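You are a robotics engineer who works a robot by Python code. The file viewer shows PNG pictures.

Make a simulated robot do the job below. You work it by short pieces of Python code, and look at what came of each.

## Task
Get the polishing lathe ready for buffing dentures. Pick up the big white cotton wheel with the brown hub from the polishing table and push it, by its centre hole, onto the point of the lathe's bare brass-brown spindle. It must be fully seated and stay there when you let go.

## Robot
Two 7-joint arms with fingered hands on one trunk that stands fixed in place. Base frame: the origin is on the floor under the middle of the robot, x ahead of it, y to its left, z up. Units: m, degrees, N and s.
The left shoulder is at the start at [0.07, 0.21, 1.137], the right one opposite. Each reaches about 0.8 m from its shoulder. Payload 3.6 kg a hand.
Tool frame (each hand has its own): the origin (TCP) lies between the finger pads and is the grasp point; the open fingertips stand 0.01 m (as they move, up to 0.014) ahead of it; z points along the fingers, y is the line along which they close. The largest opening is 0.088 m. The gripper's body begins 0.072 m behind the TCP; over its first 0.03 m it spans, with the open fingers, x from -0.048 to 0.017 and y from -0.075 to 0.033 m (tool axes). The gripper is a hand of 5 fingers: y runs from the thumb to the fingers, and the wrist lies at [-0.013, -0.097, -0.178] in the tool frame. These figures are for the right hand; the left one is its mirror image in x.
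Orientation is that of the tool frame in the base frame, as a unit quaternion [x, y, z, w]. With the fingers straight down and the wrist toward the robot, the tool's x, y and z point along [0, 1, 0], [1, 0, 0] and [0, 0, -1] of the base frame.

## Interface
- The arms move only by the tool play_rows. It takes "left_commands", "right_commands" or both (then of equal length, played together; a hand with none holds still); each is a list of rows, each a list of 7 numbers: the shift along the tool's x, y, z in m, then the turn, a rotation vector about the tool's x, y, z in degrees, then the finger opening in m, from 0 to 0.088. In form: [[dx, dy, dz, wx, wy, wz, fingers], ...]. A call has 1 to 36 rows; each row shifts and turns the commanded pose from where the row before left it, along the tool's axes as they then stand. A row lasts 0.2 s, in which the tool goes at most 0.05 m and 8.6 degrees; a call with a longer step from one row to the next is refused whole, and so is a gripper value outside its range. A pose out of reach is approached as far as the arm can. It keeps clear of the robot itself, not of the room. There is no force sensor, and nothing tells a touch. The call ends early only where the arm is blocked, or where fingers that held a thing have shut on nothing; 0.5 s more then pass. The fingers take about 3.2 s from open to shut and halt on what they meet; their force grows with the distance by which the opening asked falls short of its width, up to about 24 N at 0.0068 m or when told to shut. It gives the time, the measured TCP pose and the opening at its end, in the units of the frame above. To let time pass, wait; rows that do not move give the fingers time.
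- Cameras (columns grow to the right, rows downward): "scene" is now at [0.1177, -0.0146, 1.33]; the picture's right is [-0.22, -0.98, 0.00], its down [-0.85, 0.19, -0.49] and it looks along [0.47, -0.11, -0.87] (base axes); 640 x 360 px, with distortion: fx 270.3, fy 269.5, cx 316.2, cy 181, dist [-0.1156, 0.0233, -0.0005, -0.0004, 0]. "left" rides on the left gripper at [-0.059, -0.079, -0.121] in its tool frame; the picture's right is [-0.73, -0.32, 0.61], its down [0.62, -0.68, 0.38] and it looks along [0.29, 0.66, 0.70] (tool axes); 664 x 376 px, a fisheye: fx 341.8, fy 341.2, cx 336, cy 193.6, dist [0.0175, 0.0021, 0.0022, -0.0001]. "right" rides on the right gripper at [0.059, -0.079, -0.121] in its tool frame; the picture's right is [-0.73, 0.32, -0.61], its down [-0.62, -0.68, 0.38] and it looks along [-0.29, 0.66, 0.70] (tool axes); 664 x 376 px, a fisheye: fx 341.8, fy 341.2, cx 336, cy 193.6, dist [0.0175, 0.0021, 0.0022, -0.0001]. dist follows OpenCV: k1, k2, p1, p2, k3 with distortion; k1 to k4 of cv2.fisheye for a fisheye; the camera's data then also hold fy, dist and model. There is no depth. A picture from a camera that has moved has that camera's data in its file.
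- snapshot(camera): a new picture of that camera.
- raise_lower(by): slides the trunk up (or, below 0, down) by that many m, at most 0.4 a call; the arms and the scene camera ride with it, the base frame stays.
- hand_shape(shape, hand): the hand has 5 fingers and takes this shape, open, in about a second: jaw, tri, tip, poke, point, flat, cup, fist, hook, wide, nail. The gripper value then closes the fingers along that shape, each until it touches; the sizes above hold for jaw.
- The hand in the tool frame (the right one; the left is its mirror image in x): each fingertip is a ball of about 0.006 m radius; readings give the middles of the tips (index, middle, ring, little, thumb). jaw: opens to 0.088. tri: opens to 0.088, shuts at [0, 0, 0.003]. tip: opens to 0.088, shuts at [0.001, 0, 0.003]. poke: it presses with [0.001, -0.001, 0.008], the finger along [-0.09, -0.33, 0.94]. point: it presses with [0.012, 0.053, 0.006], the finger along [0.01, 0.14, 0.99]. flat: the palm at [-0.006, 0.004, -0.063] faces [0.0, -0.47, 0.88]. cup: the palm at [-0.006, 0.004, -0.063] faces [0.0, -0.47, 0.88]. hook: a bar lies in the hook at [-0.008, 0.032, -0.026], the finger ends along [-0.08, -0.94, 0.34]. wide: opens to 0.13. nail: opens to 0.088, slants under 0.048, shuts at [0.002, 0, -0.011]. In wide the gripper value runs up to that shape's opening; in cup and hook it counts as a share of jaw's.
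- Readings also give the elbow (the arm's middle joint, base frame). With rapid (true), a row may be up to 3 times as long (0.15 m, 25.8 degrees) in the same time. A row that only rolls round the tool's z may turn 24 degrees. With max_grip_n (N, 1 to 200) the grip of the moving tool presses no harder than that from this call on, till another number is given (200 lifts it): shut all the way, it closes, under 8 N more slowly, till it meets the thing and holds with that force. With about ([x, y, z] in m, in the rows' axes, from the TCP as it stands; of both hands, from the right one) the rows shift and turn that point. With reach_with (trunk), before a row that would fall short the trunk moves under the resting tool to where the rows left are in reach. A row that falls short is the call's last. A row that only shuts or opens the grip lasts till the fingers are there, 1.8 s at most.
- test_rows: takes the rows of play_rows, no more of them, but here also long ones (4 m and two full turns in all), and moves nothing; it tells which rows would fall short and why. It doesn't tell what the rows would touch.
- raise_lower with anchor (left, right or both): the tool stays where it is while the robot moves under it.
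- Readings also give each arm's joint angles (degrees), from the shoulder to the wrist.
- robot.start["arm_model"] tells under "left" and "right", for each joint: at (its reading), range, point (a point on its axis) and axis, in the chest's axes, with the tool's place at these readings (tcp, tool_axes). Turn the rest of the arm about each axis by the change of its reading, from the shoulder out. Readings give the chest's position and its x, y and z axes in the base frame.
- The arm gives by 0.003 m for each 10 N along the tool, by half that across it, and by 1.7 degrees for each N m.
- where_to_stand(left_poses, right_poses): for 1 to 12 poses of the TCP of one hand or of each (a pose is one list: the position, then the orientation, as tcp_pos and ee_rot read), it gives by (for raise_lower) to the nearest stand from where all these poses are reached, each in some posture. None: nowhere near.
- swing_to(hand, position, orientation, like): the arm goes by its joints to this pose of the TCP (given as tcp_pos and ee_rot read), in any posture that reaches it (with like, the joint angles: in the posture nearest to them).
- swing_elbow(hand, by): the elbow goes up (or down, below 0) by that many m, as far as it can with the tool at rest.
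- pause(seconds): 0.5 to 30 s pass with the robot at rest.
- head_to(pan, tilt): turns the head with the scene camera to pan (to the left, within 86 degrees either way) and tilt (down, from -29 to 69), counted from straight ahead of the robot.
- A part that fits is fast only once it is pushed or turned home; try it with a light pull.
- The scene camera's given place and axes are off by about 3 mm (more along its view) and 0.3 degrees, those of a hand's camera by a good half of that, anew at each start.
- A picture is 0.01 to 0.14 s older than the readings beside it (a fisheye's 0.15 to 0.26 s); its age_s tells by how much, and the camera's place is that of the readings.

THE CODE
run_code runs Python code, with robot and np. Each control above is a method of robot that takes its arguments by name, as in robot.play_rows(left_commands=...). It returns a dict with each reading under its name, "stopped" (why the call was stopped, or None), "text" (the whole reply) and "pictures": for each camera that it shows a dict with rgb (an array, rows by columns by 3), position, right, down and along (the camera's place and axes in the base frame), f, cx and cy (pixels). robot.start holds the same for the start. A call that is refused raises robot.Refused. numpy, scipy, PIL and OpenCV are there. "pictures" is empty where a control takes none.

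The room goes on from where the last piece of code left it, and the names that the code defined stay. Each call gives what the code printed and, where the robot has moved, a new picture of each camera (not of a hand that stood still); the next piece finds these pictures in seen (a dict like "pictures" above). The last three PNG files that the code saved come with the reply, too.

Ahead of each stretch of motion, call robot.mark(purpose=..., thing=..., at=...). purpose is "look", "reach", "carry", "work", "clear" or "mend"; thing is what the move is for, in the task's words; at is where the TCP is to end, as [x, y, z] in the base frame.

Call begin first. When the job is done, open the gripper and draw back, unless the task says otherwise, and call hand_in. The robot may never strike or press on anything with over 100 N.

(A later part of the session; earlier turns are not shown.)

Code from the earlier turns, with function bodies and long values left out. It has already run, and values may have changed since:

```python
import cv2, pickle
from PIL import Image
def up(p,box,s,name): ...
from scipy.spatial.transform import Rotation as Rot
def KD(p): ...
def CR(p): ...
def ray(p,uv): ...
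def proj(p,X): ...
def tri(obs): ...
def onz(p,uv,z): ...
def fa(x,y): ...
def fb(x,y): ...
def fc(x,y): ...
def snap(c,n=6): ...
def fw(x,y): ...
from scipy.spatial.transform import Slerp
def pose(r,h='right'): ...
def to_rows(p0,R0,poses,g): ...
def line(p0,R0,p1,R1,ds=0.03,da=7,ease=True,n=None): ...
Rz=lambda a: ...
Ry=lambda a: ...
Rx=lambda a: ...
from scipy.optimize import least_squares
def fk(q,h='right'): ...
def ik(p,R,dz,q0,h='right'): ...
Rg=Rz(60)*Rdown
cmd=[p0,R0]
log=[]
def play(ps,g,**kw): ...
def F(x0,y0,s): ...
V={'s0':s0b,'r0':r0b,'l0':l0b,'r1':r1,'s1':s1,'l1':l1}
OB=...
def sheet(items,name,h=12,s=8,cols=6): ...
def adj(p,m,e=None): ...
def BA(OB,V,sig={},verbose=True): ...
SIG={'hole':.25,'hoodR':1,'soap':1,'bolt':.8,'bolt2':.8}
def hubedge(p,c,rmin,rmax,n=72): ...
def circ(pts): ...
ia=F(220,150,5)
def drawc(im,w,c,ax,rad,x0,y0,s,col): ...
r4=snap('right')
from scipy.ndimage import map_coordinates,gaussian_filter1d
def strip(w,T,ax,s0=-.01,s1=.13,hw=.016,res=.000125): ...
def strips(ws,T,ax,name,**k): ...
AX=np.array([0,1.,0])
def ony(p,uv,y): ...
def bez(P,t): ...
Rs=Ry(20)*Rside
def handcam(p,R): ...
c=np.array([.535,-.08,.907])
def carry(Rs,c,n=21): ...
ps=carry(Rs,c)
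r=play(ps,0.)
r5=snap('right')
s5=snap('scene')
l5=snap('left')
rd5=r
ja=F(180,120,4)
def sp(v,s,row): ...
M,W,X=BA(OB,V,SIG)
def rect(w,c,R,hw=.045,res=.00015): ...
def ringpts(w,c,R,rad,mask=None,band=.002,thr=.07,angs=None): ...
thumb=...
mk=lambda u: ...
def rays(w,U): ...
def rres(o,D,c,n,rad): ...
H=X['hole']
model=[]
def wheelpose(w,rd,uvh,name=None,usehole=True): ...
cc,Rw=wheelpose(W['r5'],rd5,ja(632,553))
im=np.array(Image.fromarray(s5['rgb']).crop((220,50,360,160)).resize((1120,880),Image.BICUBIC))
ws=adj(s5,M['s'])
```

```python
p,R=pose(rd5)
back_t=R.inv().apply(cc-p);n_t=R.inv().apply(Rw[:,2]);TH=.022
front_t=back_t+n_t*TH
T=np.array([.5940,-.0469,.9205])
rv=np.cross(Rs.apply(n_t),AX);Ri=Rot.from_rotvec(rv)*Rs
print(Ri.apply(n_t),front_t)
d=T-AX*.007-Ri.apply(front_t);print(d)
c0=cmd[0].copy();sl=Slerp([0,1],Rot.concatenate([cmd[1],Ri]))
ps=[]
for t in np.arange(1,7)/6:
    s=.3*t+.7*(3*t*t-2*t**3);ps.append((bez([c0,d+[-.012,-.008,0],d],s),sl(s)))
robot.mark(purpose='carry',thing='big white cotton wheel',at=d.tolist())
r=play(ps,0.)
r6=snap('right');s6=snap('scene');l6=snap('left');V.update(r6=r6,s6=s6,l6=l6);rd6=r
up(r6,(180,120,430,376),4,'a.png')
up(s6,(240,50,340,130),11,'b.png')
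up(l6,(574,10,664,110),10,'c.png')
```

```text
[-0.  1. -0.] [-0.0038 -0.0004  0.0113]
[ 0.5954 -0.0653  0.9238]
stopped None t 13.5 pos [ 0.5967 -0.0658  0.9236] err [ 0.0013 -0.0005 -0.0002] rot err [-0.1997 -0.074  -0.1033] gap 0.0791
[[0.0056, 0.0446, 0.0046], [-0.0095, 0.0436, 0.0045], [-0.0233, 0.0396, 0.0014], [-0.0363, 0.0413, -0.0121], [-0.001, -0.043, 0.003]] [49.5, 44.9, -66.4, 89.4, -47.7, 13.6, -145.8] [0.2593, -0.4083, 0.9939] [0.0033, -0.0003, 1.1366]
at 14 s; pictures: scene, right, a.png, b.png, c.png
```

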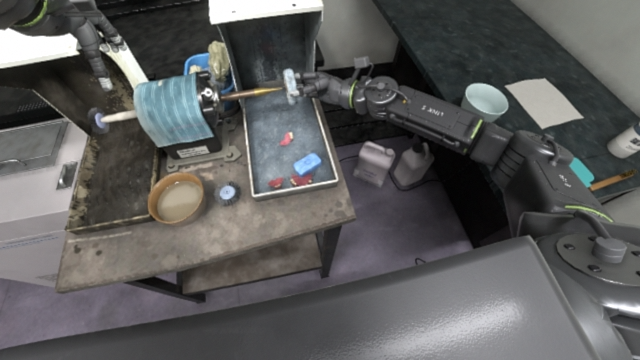

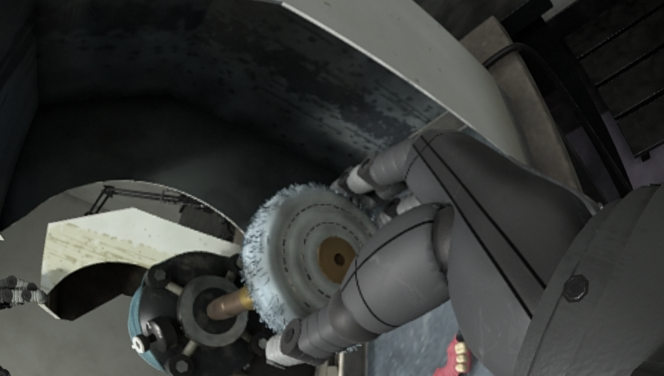

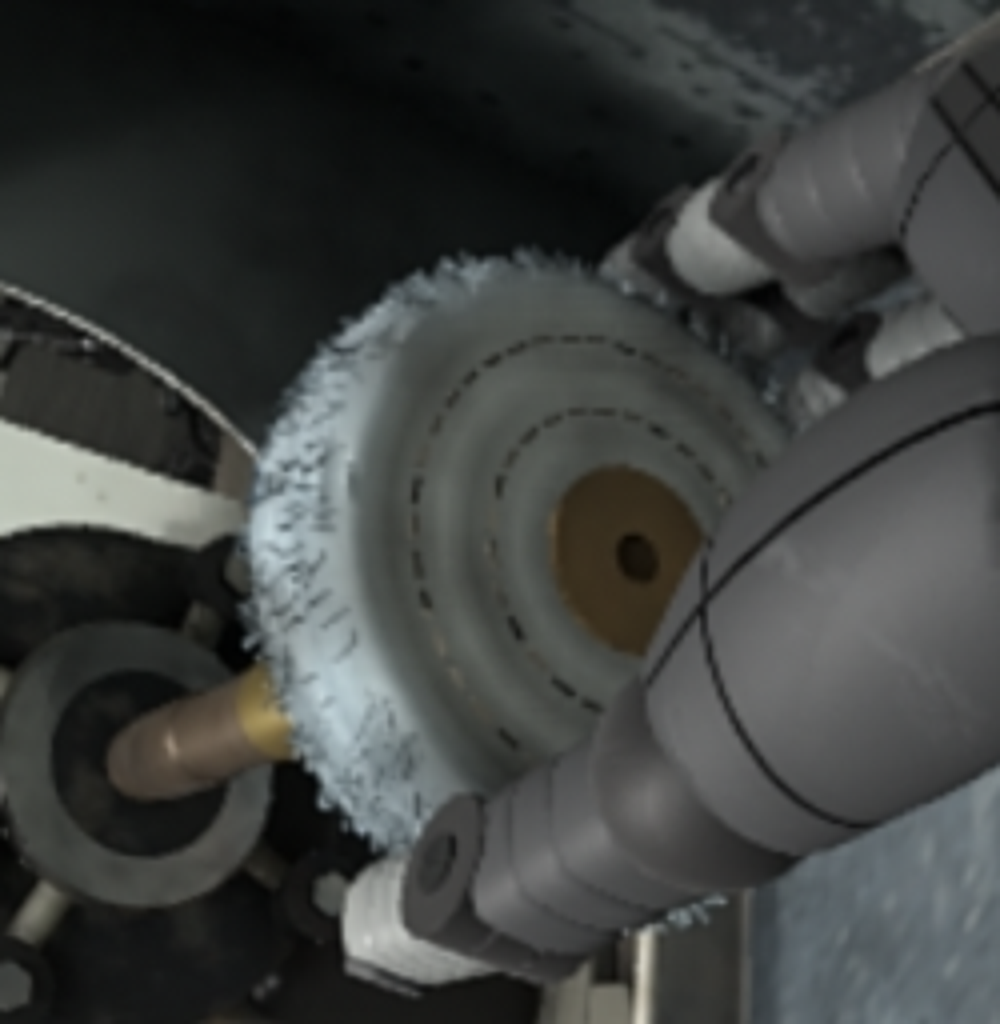

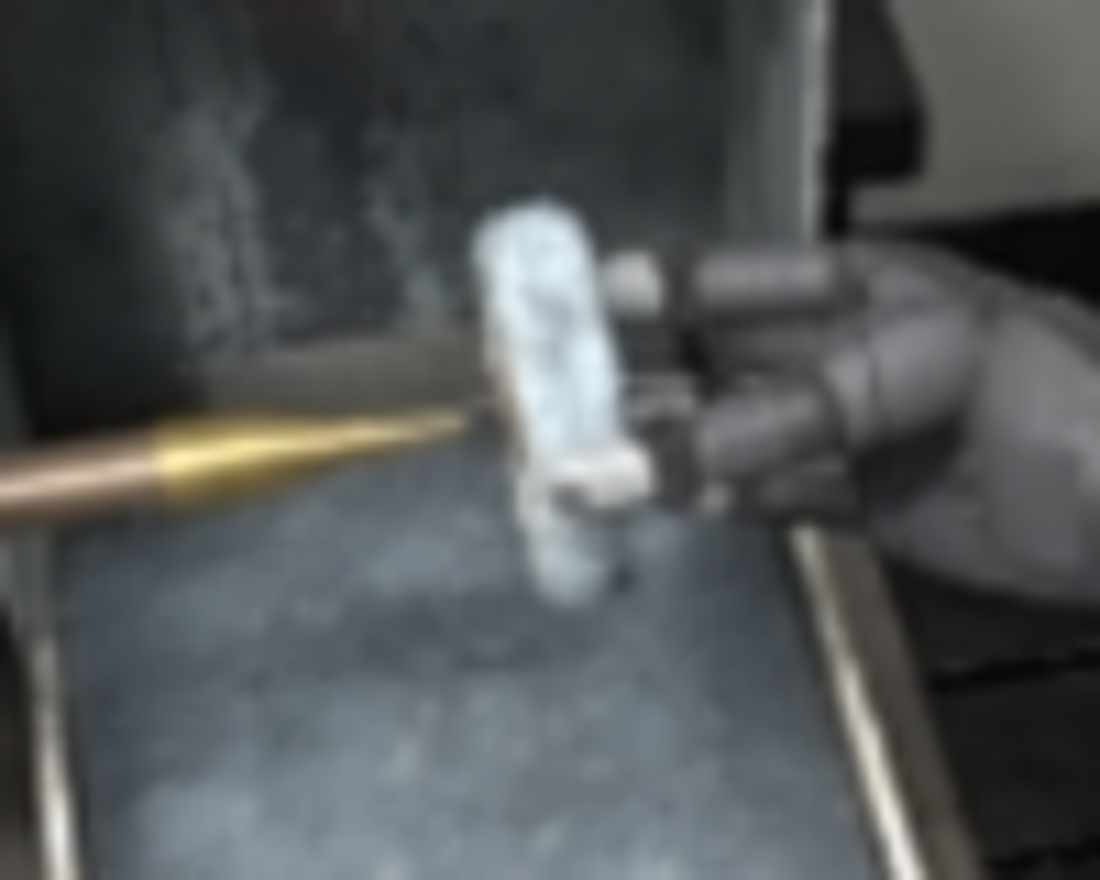

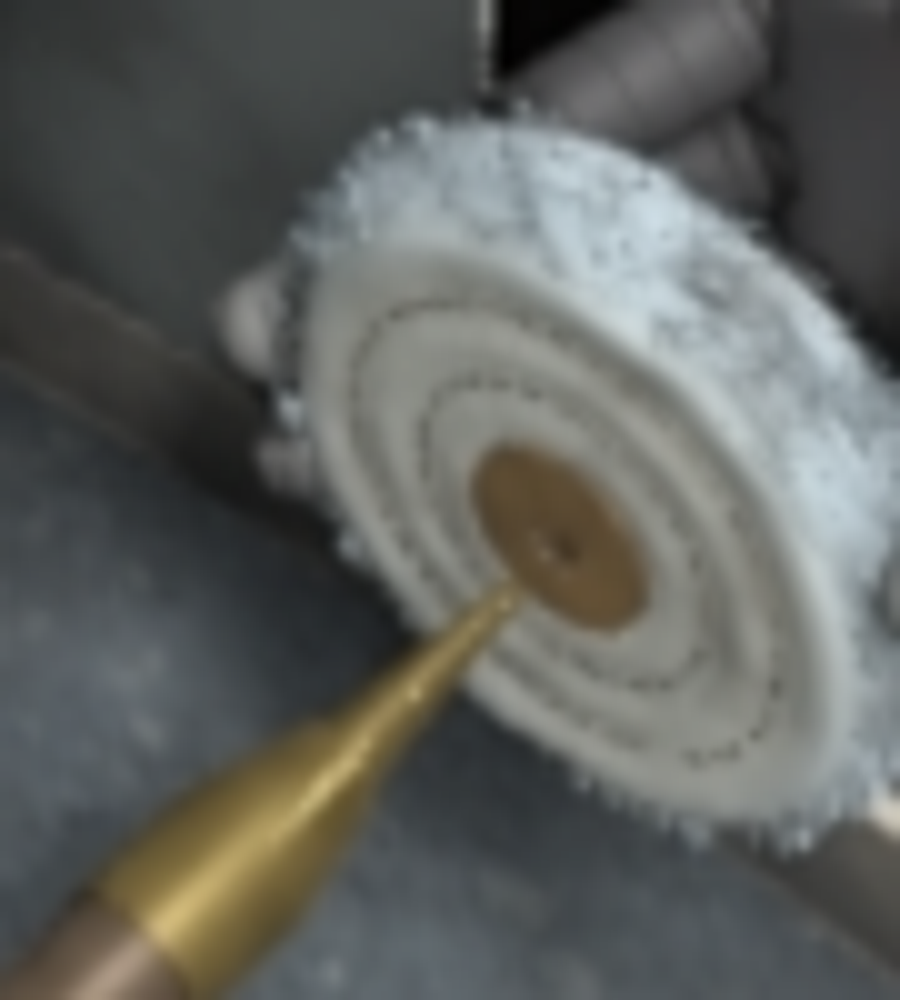

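```python
w6={k:adj(V[k],M[k[0]]) for k in('r6','l6','s6')}
cc6,Rw6=wheelpose(w6['r6'],rd6,ja(636,557))
print('front',cc6+Rw6[:,2]*TH-T)
strips(w6,T,AX,'a.png',s0=-.05,s1=.13)
```

```text
tool [-0.0045 -0.0005 -0.0114] tilt [ 1.4791 -1.8051] n [116, 75] 0.08322910757789515 [0.1688 0.2207] world [ 0.5944 -0.0771  0.9195] [-0.0093  0.9999 -0.0132]
front [ 0.0002 -0.0082 -0.0013]
at 14 s; pictures: a.png
```

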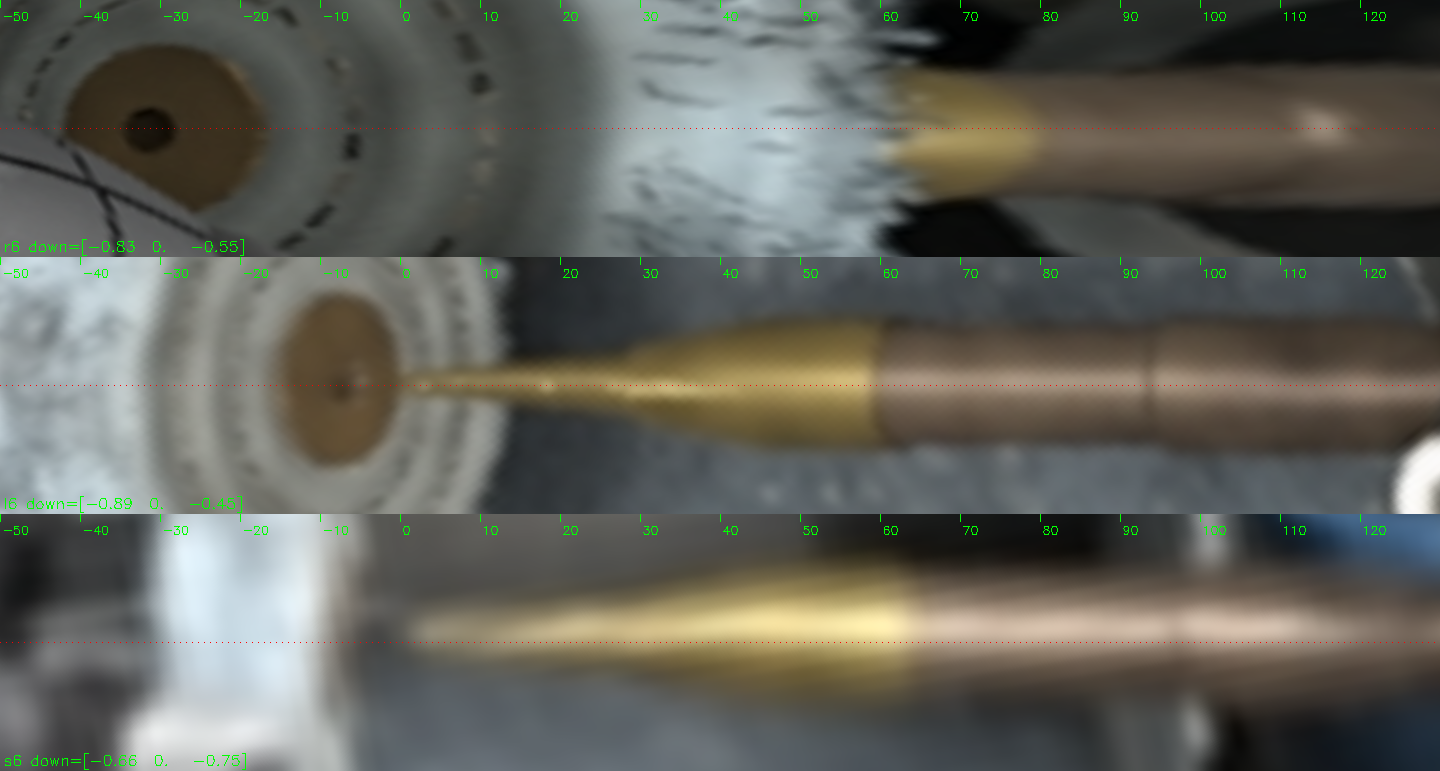

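```python
Ri2=Rot.from_rotvec(np.cross(Rw6[:,2],AX))*cmd[1]
f0=cmd[0]+cmd[1].apply(front_t)+[-.0008,0,.0010]
e=f0-Ri2.apply(front_t)
ps=[(e+AX*s,Ri2) for s in(.002,.005,.009,.013,.017,.020)]
robot.mark(purpose='work',thing='big white cotton wheel onto the spindle point',at=ps[-1][0].tolist())
r=play(ps,0.)
def findhole(p,guess):
    return guess
def look(tag,r):
    ws={}
    for c in('right','left','scene'):
        k=c[0]+tag;V[k]=snap(c,4);ws[k]=adj(V[k],M[c[0]])
    strips(ws,T,AX,'a.png',s0=-.04,s1=.11)
    up(V['r'+tag],(200,150,400,376),4,'b.png');up(V['l'+tag],(564,20,664,120),8,'c.png')
    return ws
w7=look('7',r);rd7=r
cc7,Rw7=wheelpose(w7['r7'],r,ja(636,557),usehole=False);print('front',cc7+Rw7[:,2]*TH-T)
```

```text
stopped None t 15.2 pos [ 0.595  -0.0455  0.9228] err [ 0.0005 -0.0002 -0.0018] rot err [0.093  0.2066 0.0741] gap 0.0787
[[0.0056, 0.0446, 0.0046], [-0.0095, 0.0436, 0.0045], [-0.0233, 0.0396, 0.0014], [-0.0363, 0.0413, -0.0121], [-0.001, -0.043, 0.003]] [50.9, 43.1, -69.1, 89.9, -48.6, 10.1, -143.5] [0.2656, -0.3982, 0.9934] [0.0033, -0.0002, 1.1366]
tool [-0.0024 -0.0007 -0.0115] tilt [ 2.1084 -0.955 ] n [105, 67] 0.07773762457478905 [0. 0.] world [ 0.5931 -0.0569  0.9205] [-0.0083  0.9997  0.0228]
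front [-0.0011  0.012   0.0005]
at 15 s; pictures: scene, right, a.png, b.png, c.png
```

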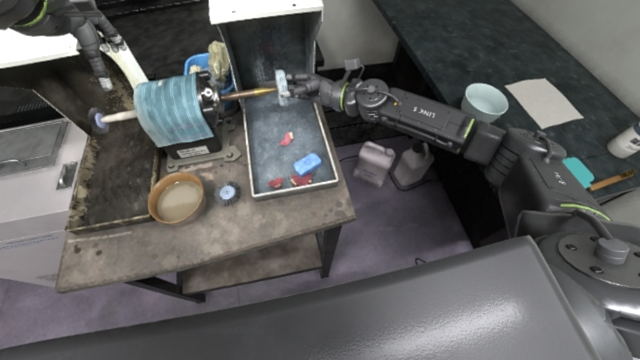

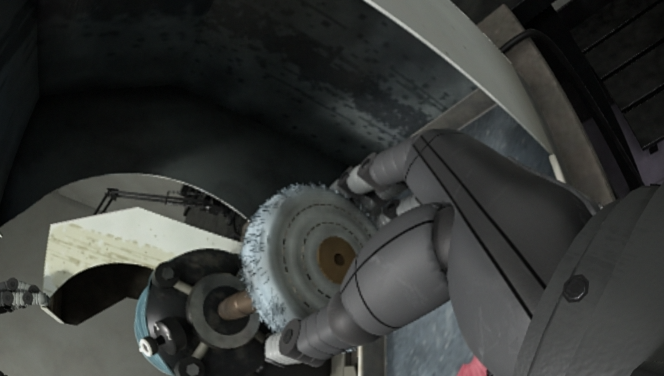

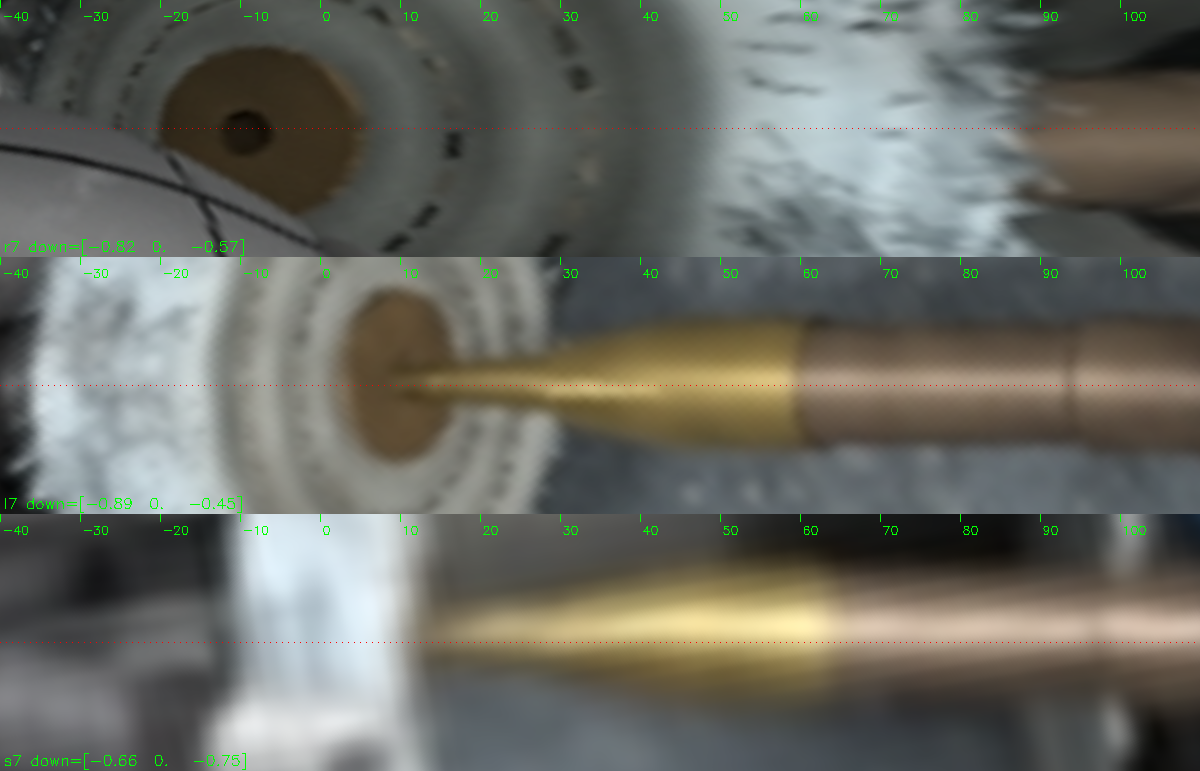

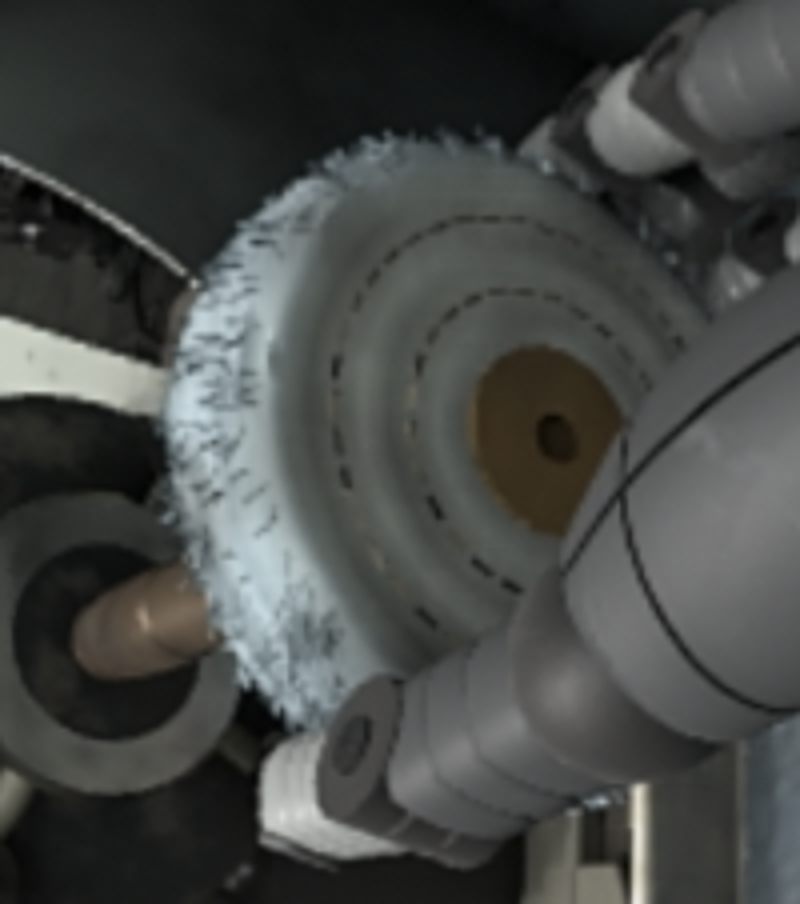

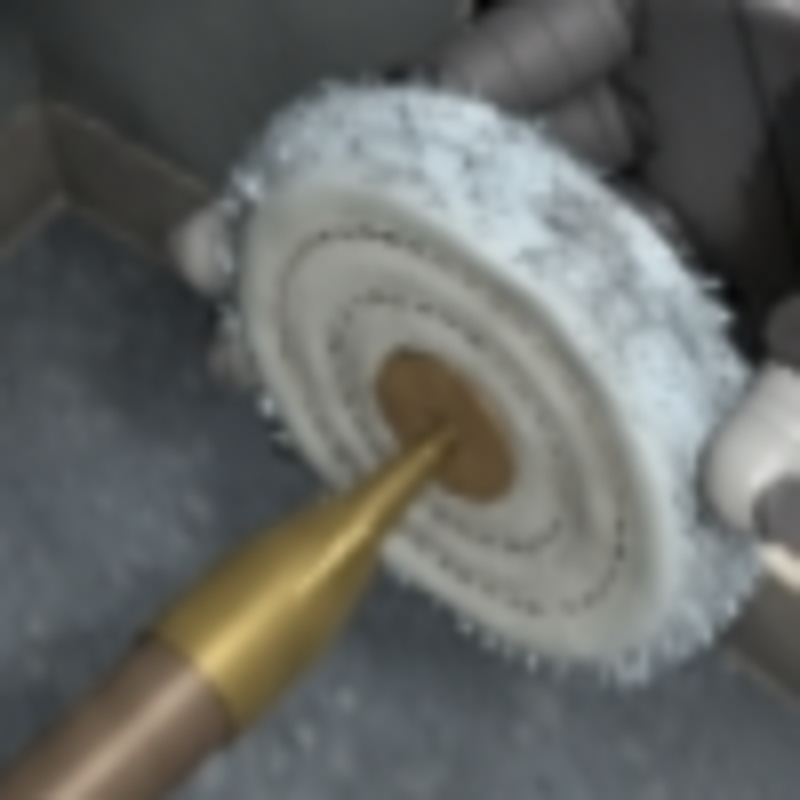

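```python
e=cmd[0]+[-.0006,0,-.0005]
ps=[(e+AX*s,Ri2) for s in(.002,.0045,.007,.0095,.012)]
robot.mark(purpose='work',thing='big white cotton wheel onto the spindle point',at=ps[-1][0].tolist())
r=play(ps,0.)
w8=look('8',r);rd8=r
cc8,Rw8=wheelpose(w8['r8'],r,ja(636,557),usehole=False);print('front',cc8+Rw8[:,2]*TH-T)
```

```text
stopped None t 16.5 pos [ 0.5951 -0.0327  0.9251] err [0.0012 0.0006 0.001 ] rot err [0.093  0.2066 0.0741] gap 0.0775
[[0.0045, 0.0442, 0.0035], [-0.0095, 0.0436, 0.0045], [-0.0233, 0.0396, 0.0014], [-0.0363, 0.0413, -0.0121], [0.0008, -0.0431, 0.0026]] [52.6, 42.0, -71.8, 90.2, -49.3, 7.9, -141.9] [0.2693, -0.3951, 0.995] [0.0033, -0.0002, 1.1366]
tool [-0.0049 -0.0019 -0.0133] tilt [ 2.2665 -1.0052] n [108, 62] 0.08630319849116039 [0. 0.] world [ 0.5912 -0.0457  0.9208] [-0.0112  0.9997  0.023 ]
front [-0.003   0.0232  0.0008]
at 17 s; pictures: scene, right, a.png, b.png, c.png
```

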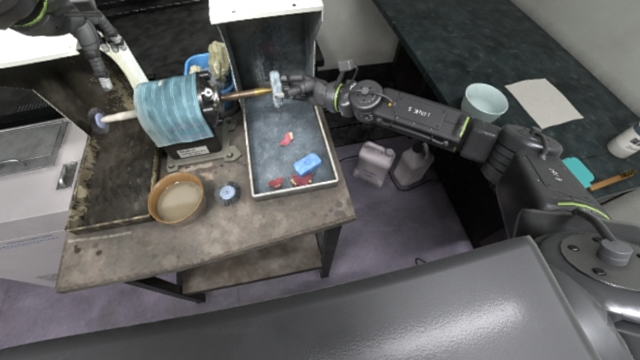

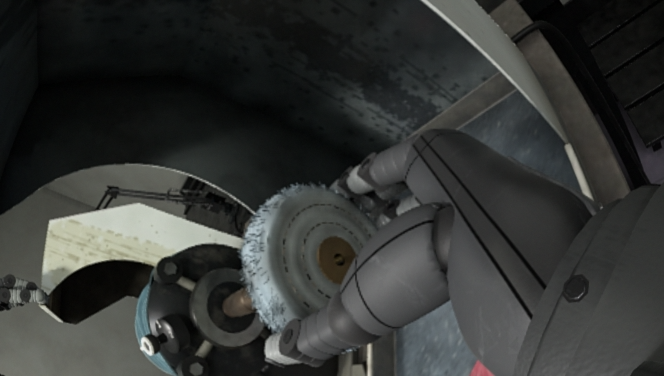

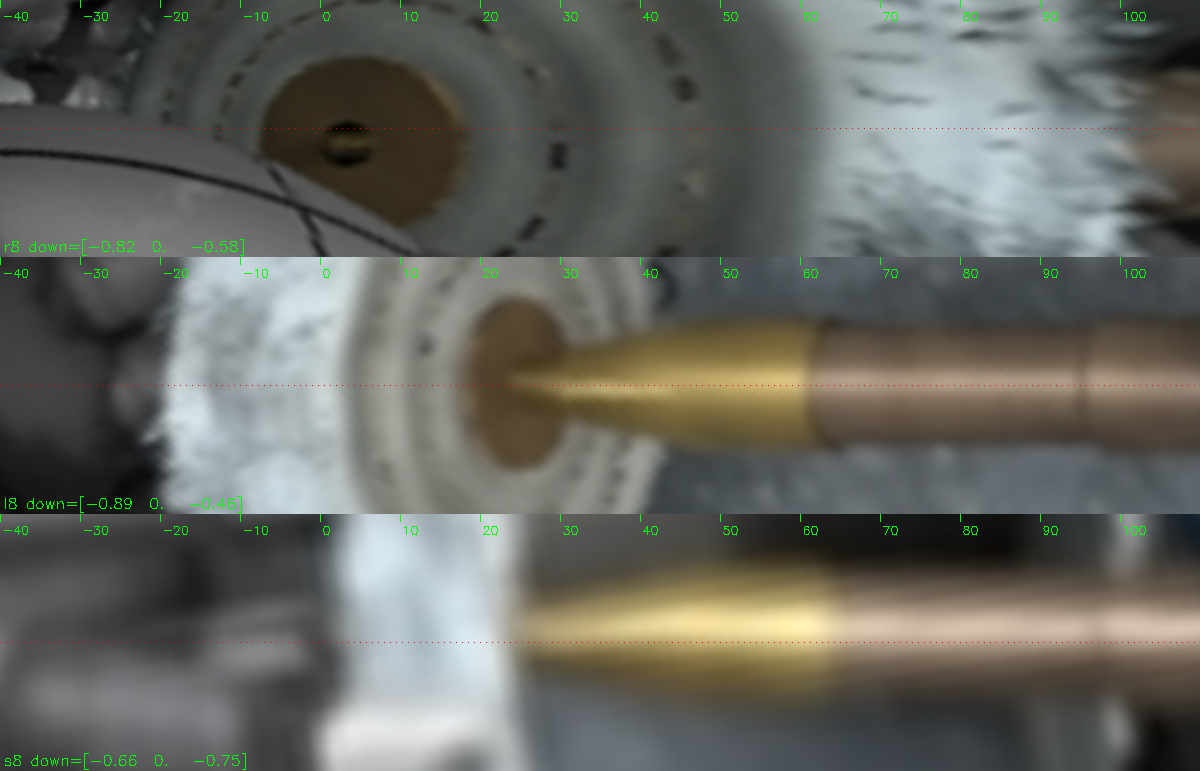

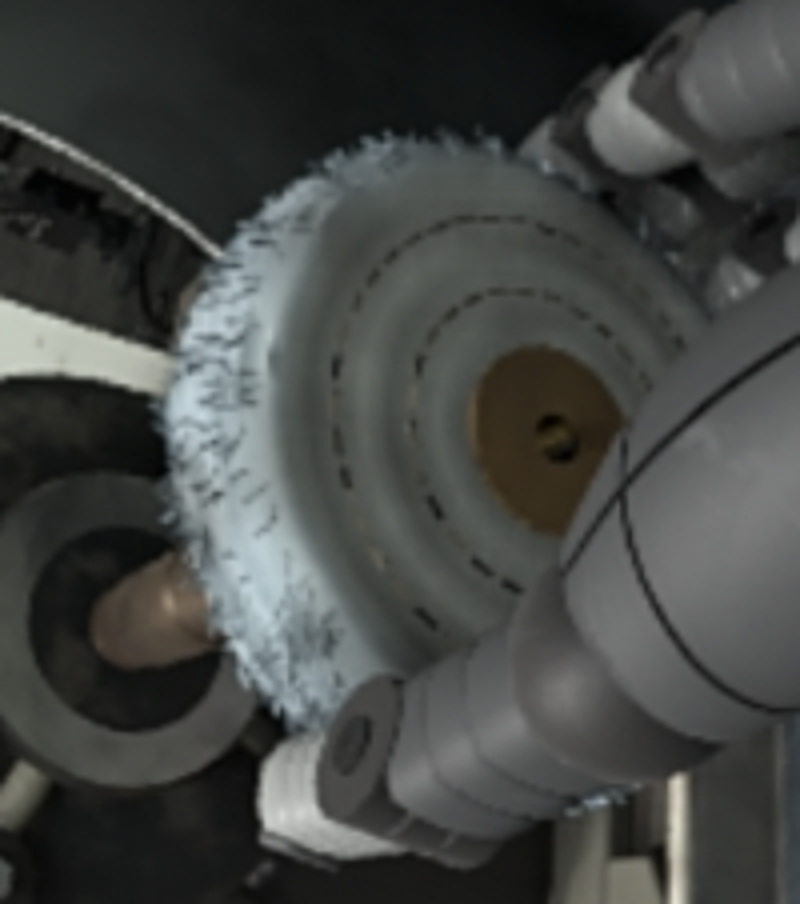

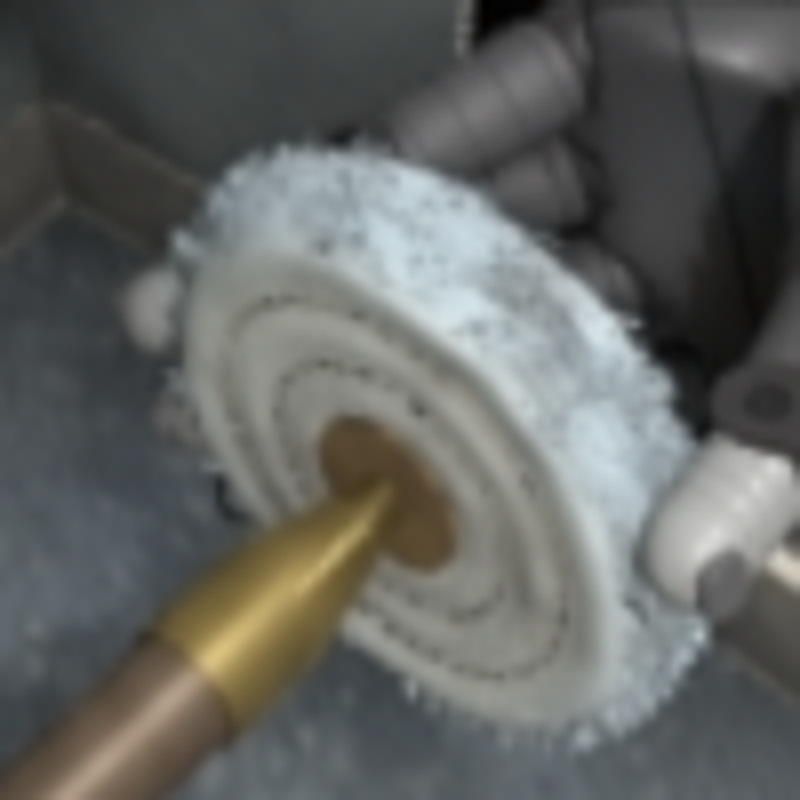

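```python
e=cmd[0].copy()
ps=[(e+AX*s,Ri2) for s in(.002,.004,.006,.008,.0095)]
robot.mark(purpose='work',thing='big white cotton wheel onto the spindle point',at=ps[-1][0].tolist())
r=play(ps,0.)
w9=look('9',r);rd9=r
def shift(pa,pb,box,m=14):
    x0,y0,x1,y1=box;k=8
    A=cv2.resize(pa['rgb'][y0:y1,x0:x1],None,fx=k,fy=k,interpolation=cv2.INTER_CUBIC)
    B=cv2.resize(pb['rgb'][y0-m:y1+m,x0-m:x1+m],None,fx=k,fy=k,interpolation=cv2.INTER_CUBIC)
    _,v,_,l=cv2.minMaxLoc(cv2.matchTemplate(B,A,cv2.TM_CCOEFF_NORMED));return np.array(l)/k-m,round(v,2)
print('hub in hand',shift(V['r8'],V['r9'],(305,225,345,250)))
```

```text
stopped None t 17.9 pos [ 0.5942 -0.0276  0.9233] err [ 0.0003 -0.0038 -0.0008] rot err [-0.0795  0.2133 -0.2444] gap 0.0773
[[0.0045, 0.0442, 0.0035], [-0.0095, 0.0436, 0.0045], [-0.0233, 0.0396, 0.0014], [-0.0363, 0.0413, -0.0121], [0.0008, -0.0431, 0.0026]] [54.1, 41.5, -73.9, 90.3, -49.7, 6.2, -140.7] [0.2746, -0.3941, 1.001] [0.004, -0.0012, 1.1374]
hub in hand (array([ 0.125, -0.625]), 0.99)
at 18 s; pictures: scene, right, a.png, b.png, c.png
```

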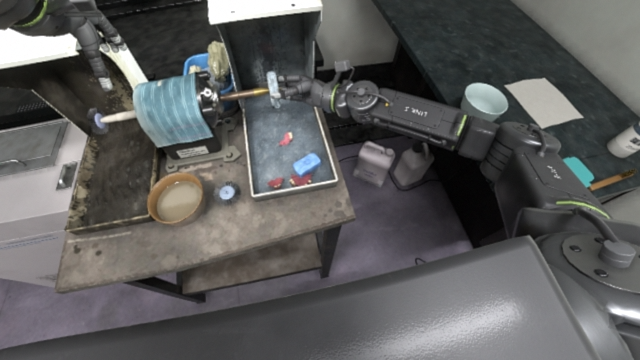

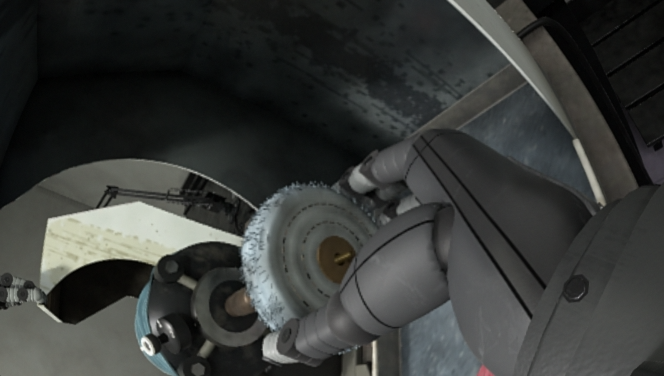

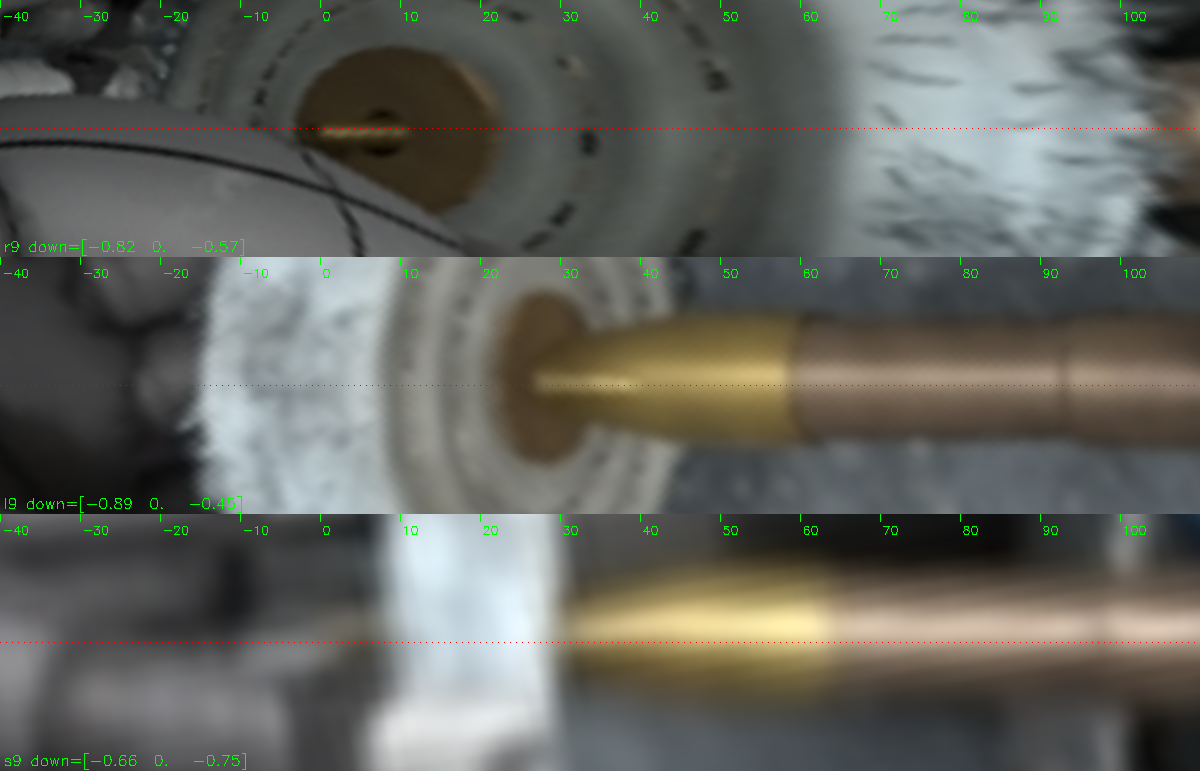

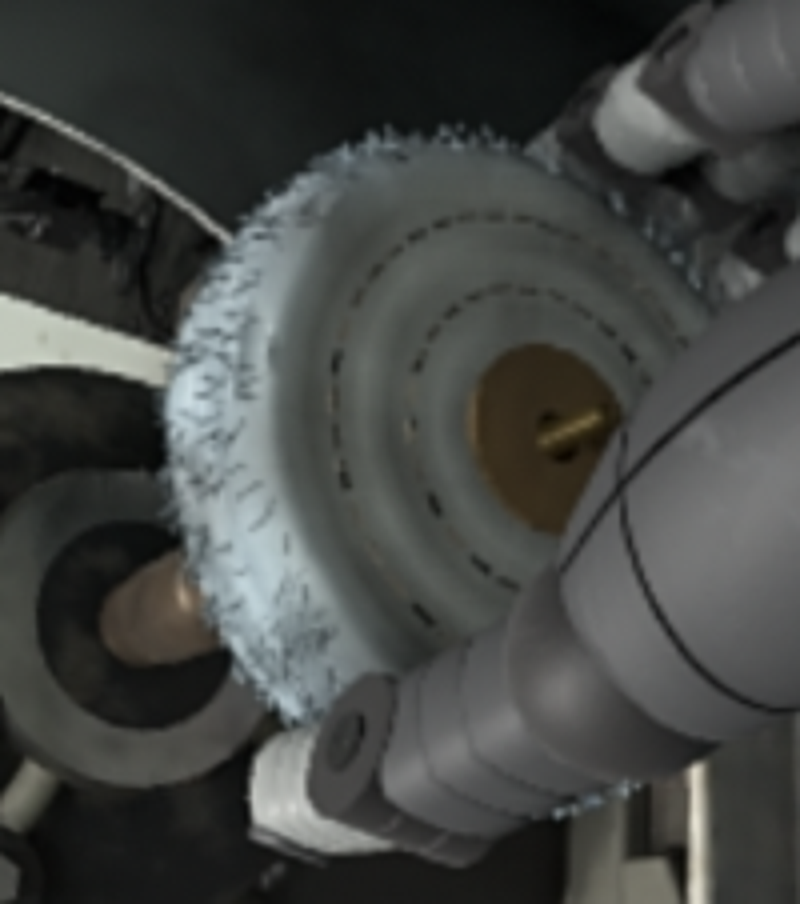

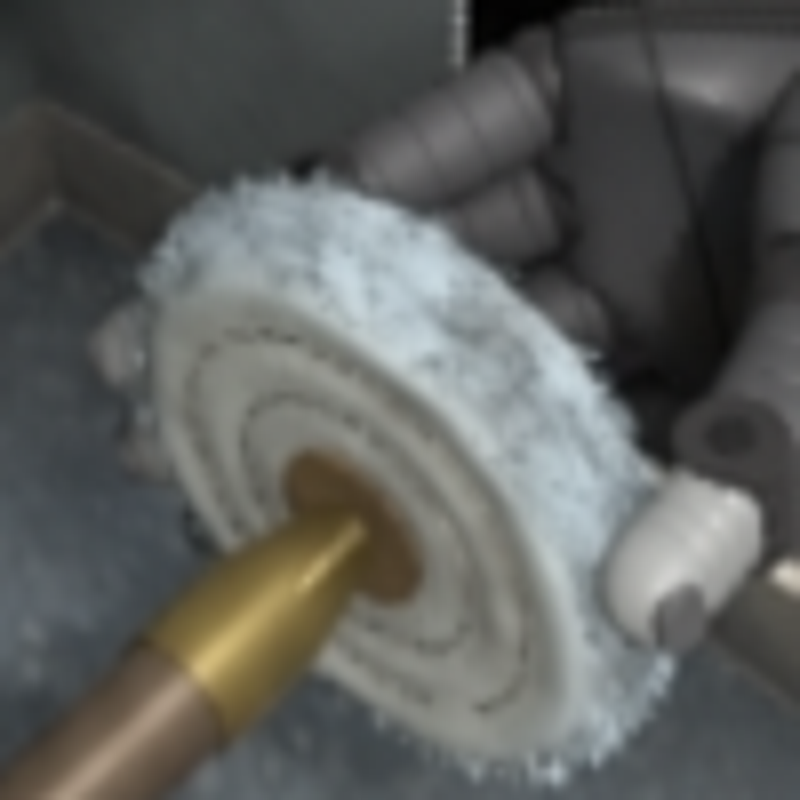

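```python
e=cmd[0].copy()
ps=[(e+AX*s,Ri2) for s in(.0017,.0034,.005)]
robot.mark(purpose='work',thing='press the big white cotton wheel home',at=ps[-1][0].tolist())
r=play(ps,0.)
w10=look('10',r);rd10=r
def cmp(a,b):
    print('hub in hand',shift(V['r'+a],V['r'+b],(305,225,345,250)))
    print('left: wheel',shift(V['l'+a],V['l'+b],(596,66,625,82),8),'spindle',shift(V['l'+a],V['l'+b],(570,95,598,118),8))
cmp('9','10')
```

```text
stopped None t 18.8 pos [ 0.5944 -0.0271  0.9235] err [ 0.0005 -0.0083 -0.0006] rot err [-0.101   0.1022 -0.359 ] gap 0.0767
[[0.0044, 0.0439, 0.0031], [-0.0095, 0.0436, 0.0045], [-0.0227, 0.0401, 0.0011], [-0.0363, 0.0413, -0.0121], [-0.0008, -0.0426, 0.0033]] [54.7, 41.4, -74.7, 90.3, -49.8, 5.7, -140.3] [0.2763, -0.3923, 1.002] [0.0018, -0.0031, 1.137]
hub in hand (array([0.625, 0.125]), 0.99)
left: wheel (array([-0.375,  0.5  ]), 0.99) spindle (array([-0.5  ,  0.375]), 1.0)
at 19 s; pictures: scene, a.png, b.png, c.png
```

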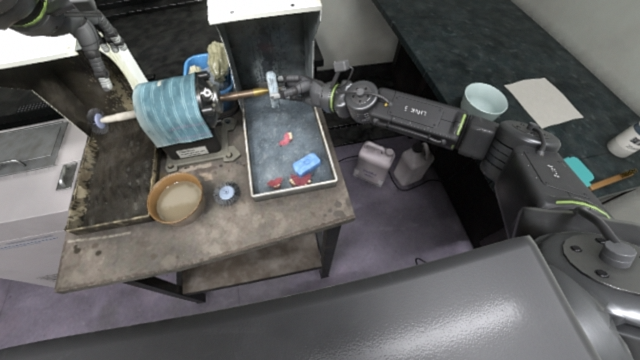

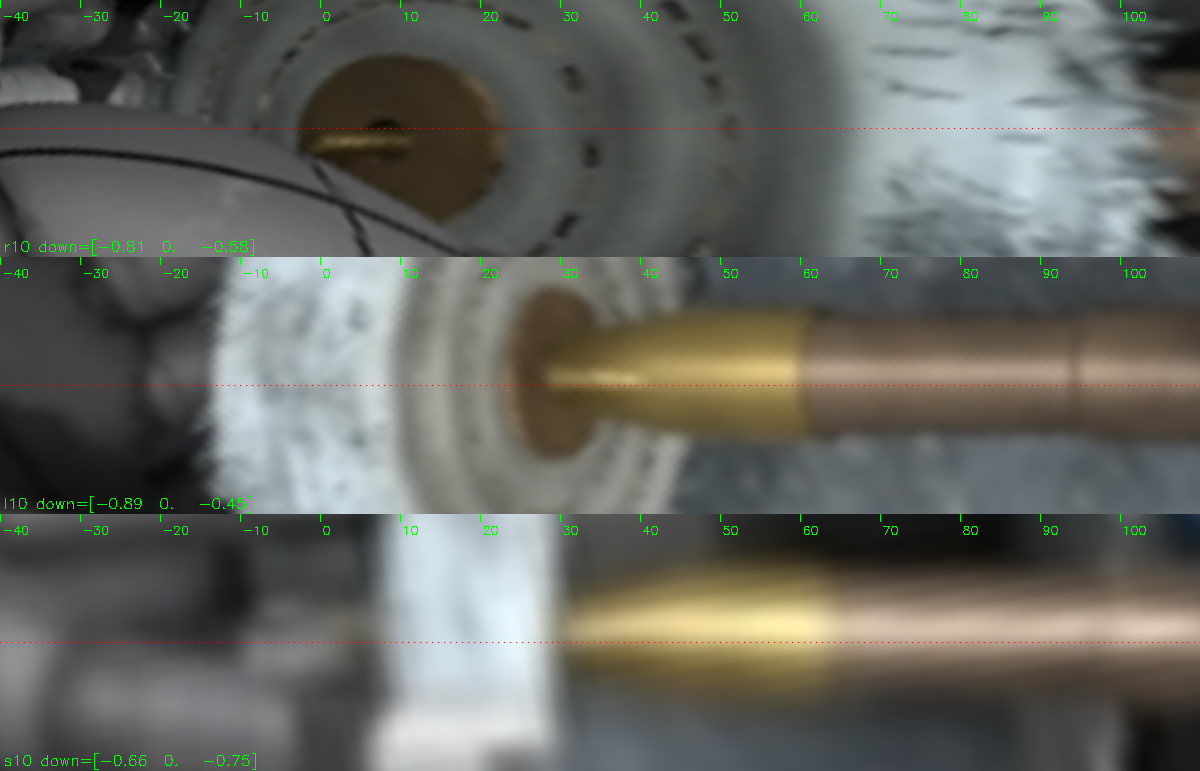

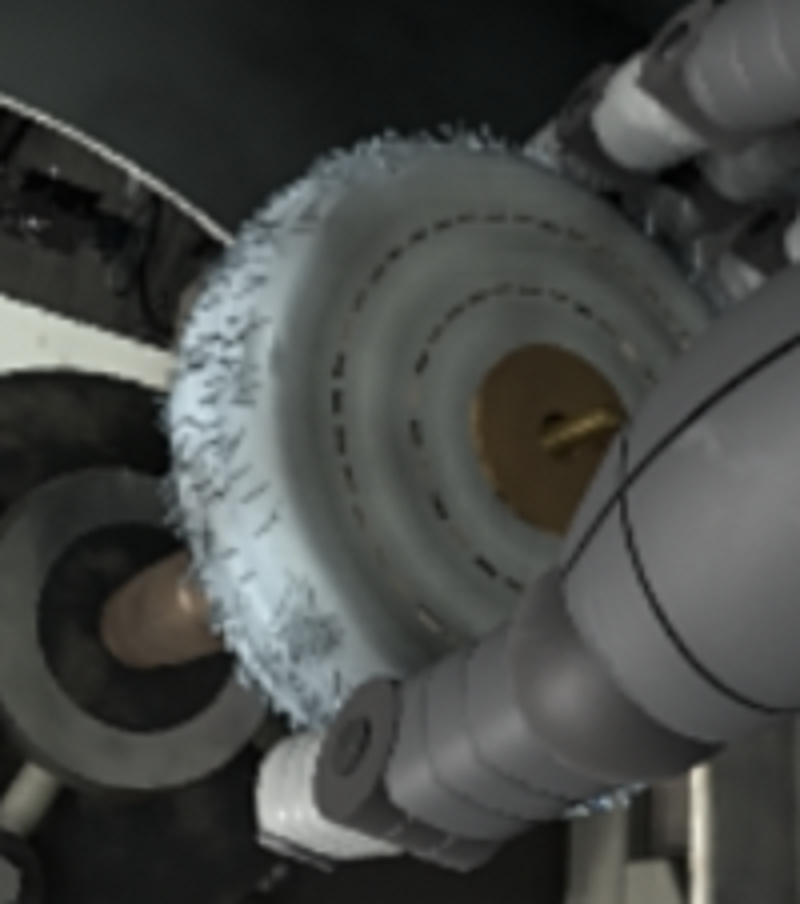

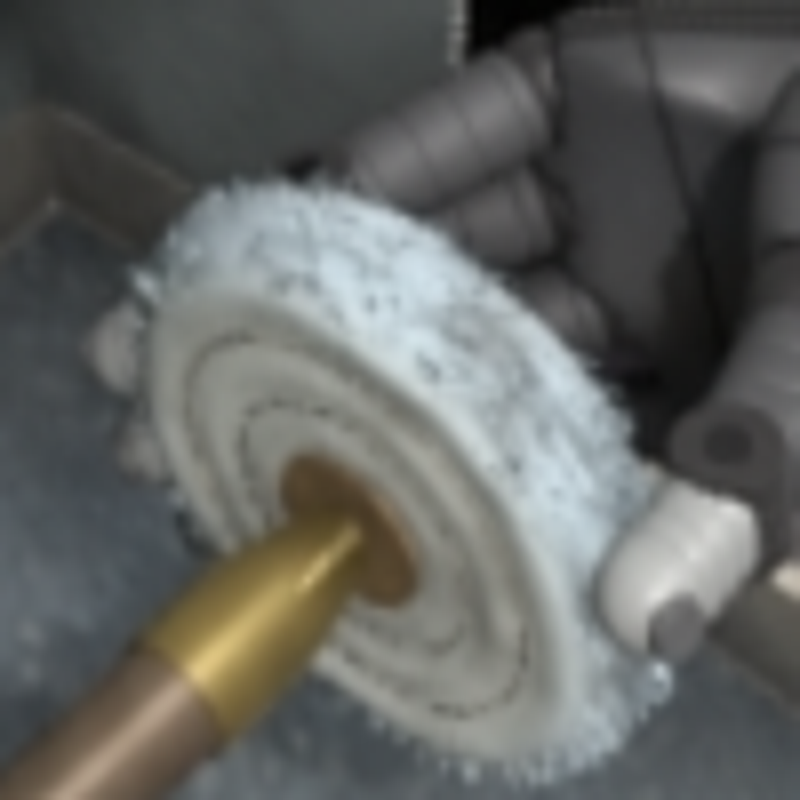

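```python
e=cmd[0].copy();print(e)
ps=[(e-AX*s,Ri2) for s in(.003,.006,.0085,.0105)]
robot.mark(purpose='work',thing='light pull on the big white cotton wheel to check the fit',at=ps[-1][0].tolist())
r=play(ps,0.)
w11=look('11',r);rd11=r
cmp('10','11');cmp('9','11')
```

```text
[ 0.5939 -0.0188  0.9241]
stopped None t 20.5 pos [ 0.5943 -0.0281  0.9236] err [ 0.0004  0.0012 -0.0005] rot err [-0.2173  0.2797 -0.0454] gap 0.077
[[0.0054, 0.0423, 0.0047], [-0.0095, 0.0436, 0.0045], [-0.0227, 0.0401, 0.0011], [-0.0363, 0.0413, -0.0121], [-0.0008, -0.0426, 0.0033]] [53.5, 41.7, -73.0, 90.3, -49.9, 6.9, -140.9] [0.2734, -0.3912, 0.9993] [0.003, 0.0018, 1.1381]
hub in hand (array([-0.875,  0.875]), 0.99)
left: wheel (array([ 1.375, -1.125]), 0.99) spindle (array([ 1.25 , -1.125]), 1.0)
hub in hand (array([-0.125,  1.   ]), 0.99)
left: wheel (array([ 0.875, -0.75 ]), 0.99) spindle (array([ 0.875, -0.75 ]), 1.0)
at 20 s; pictures: scene, a.png, b.png, c.png
```

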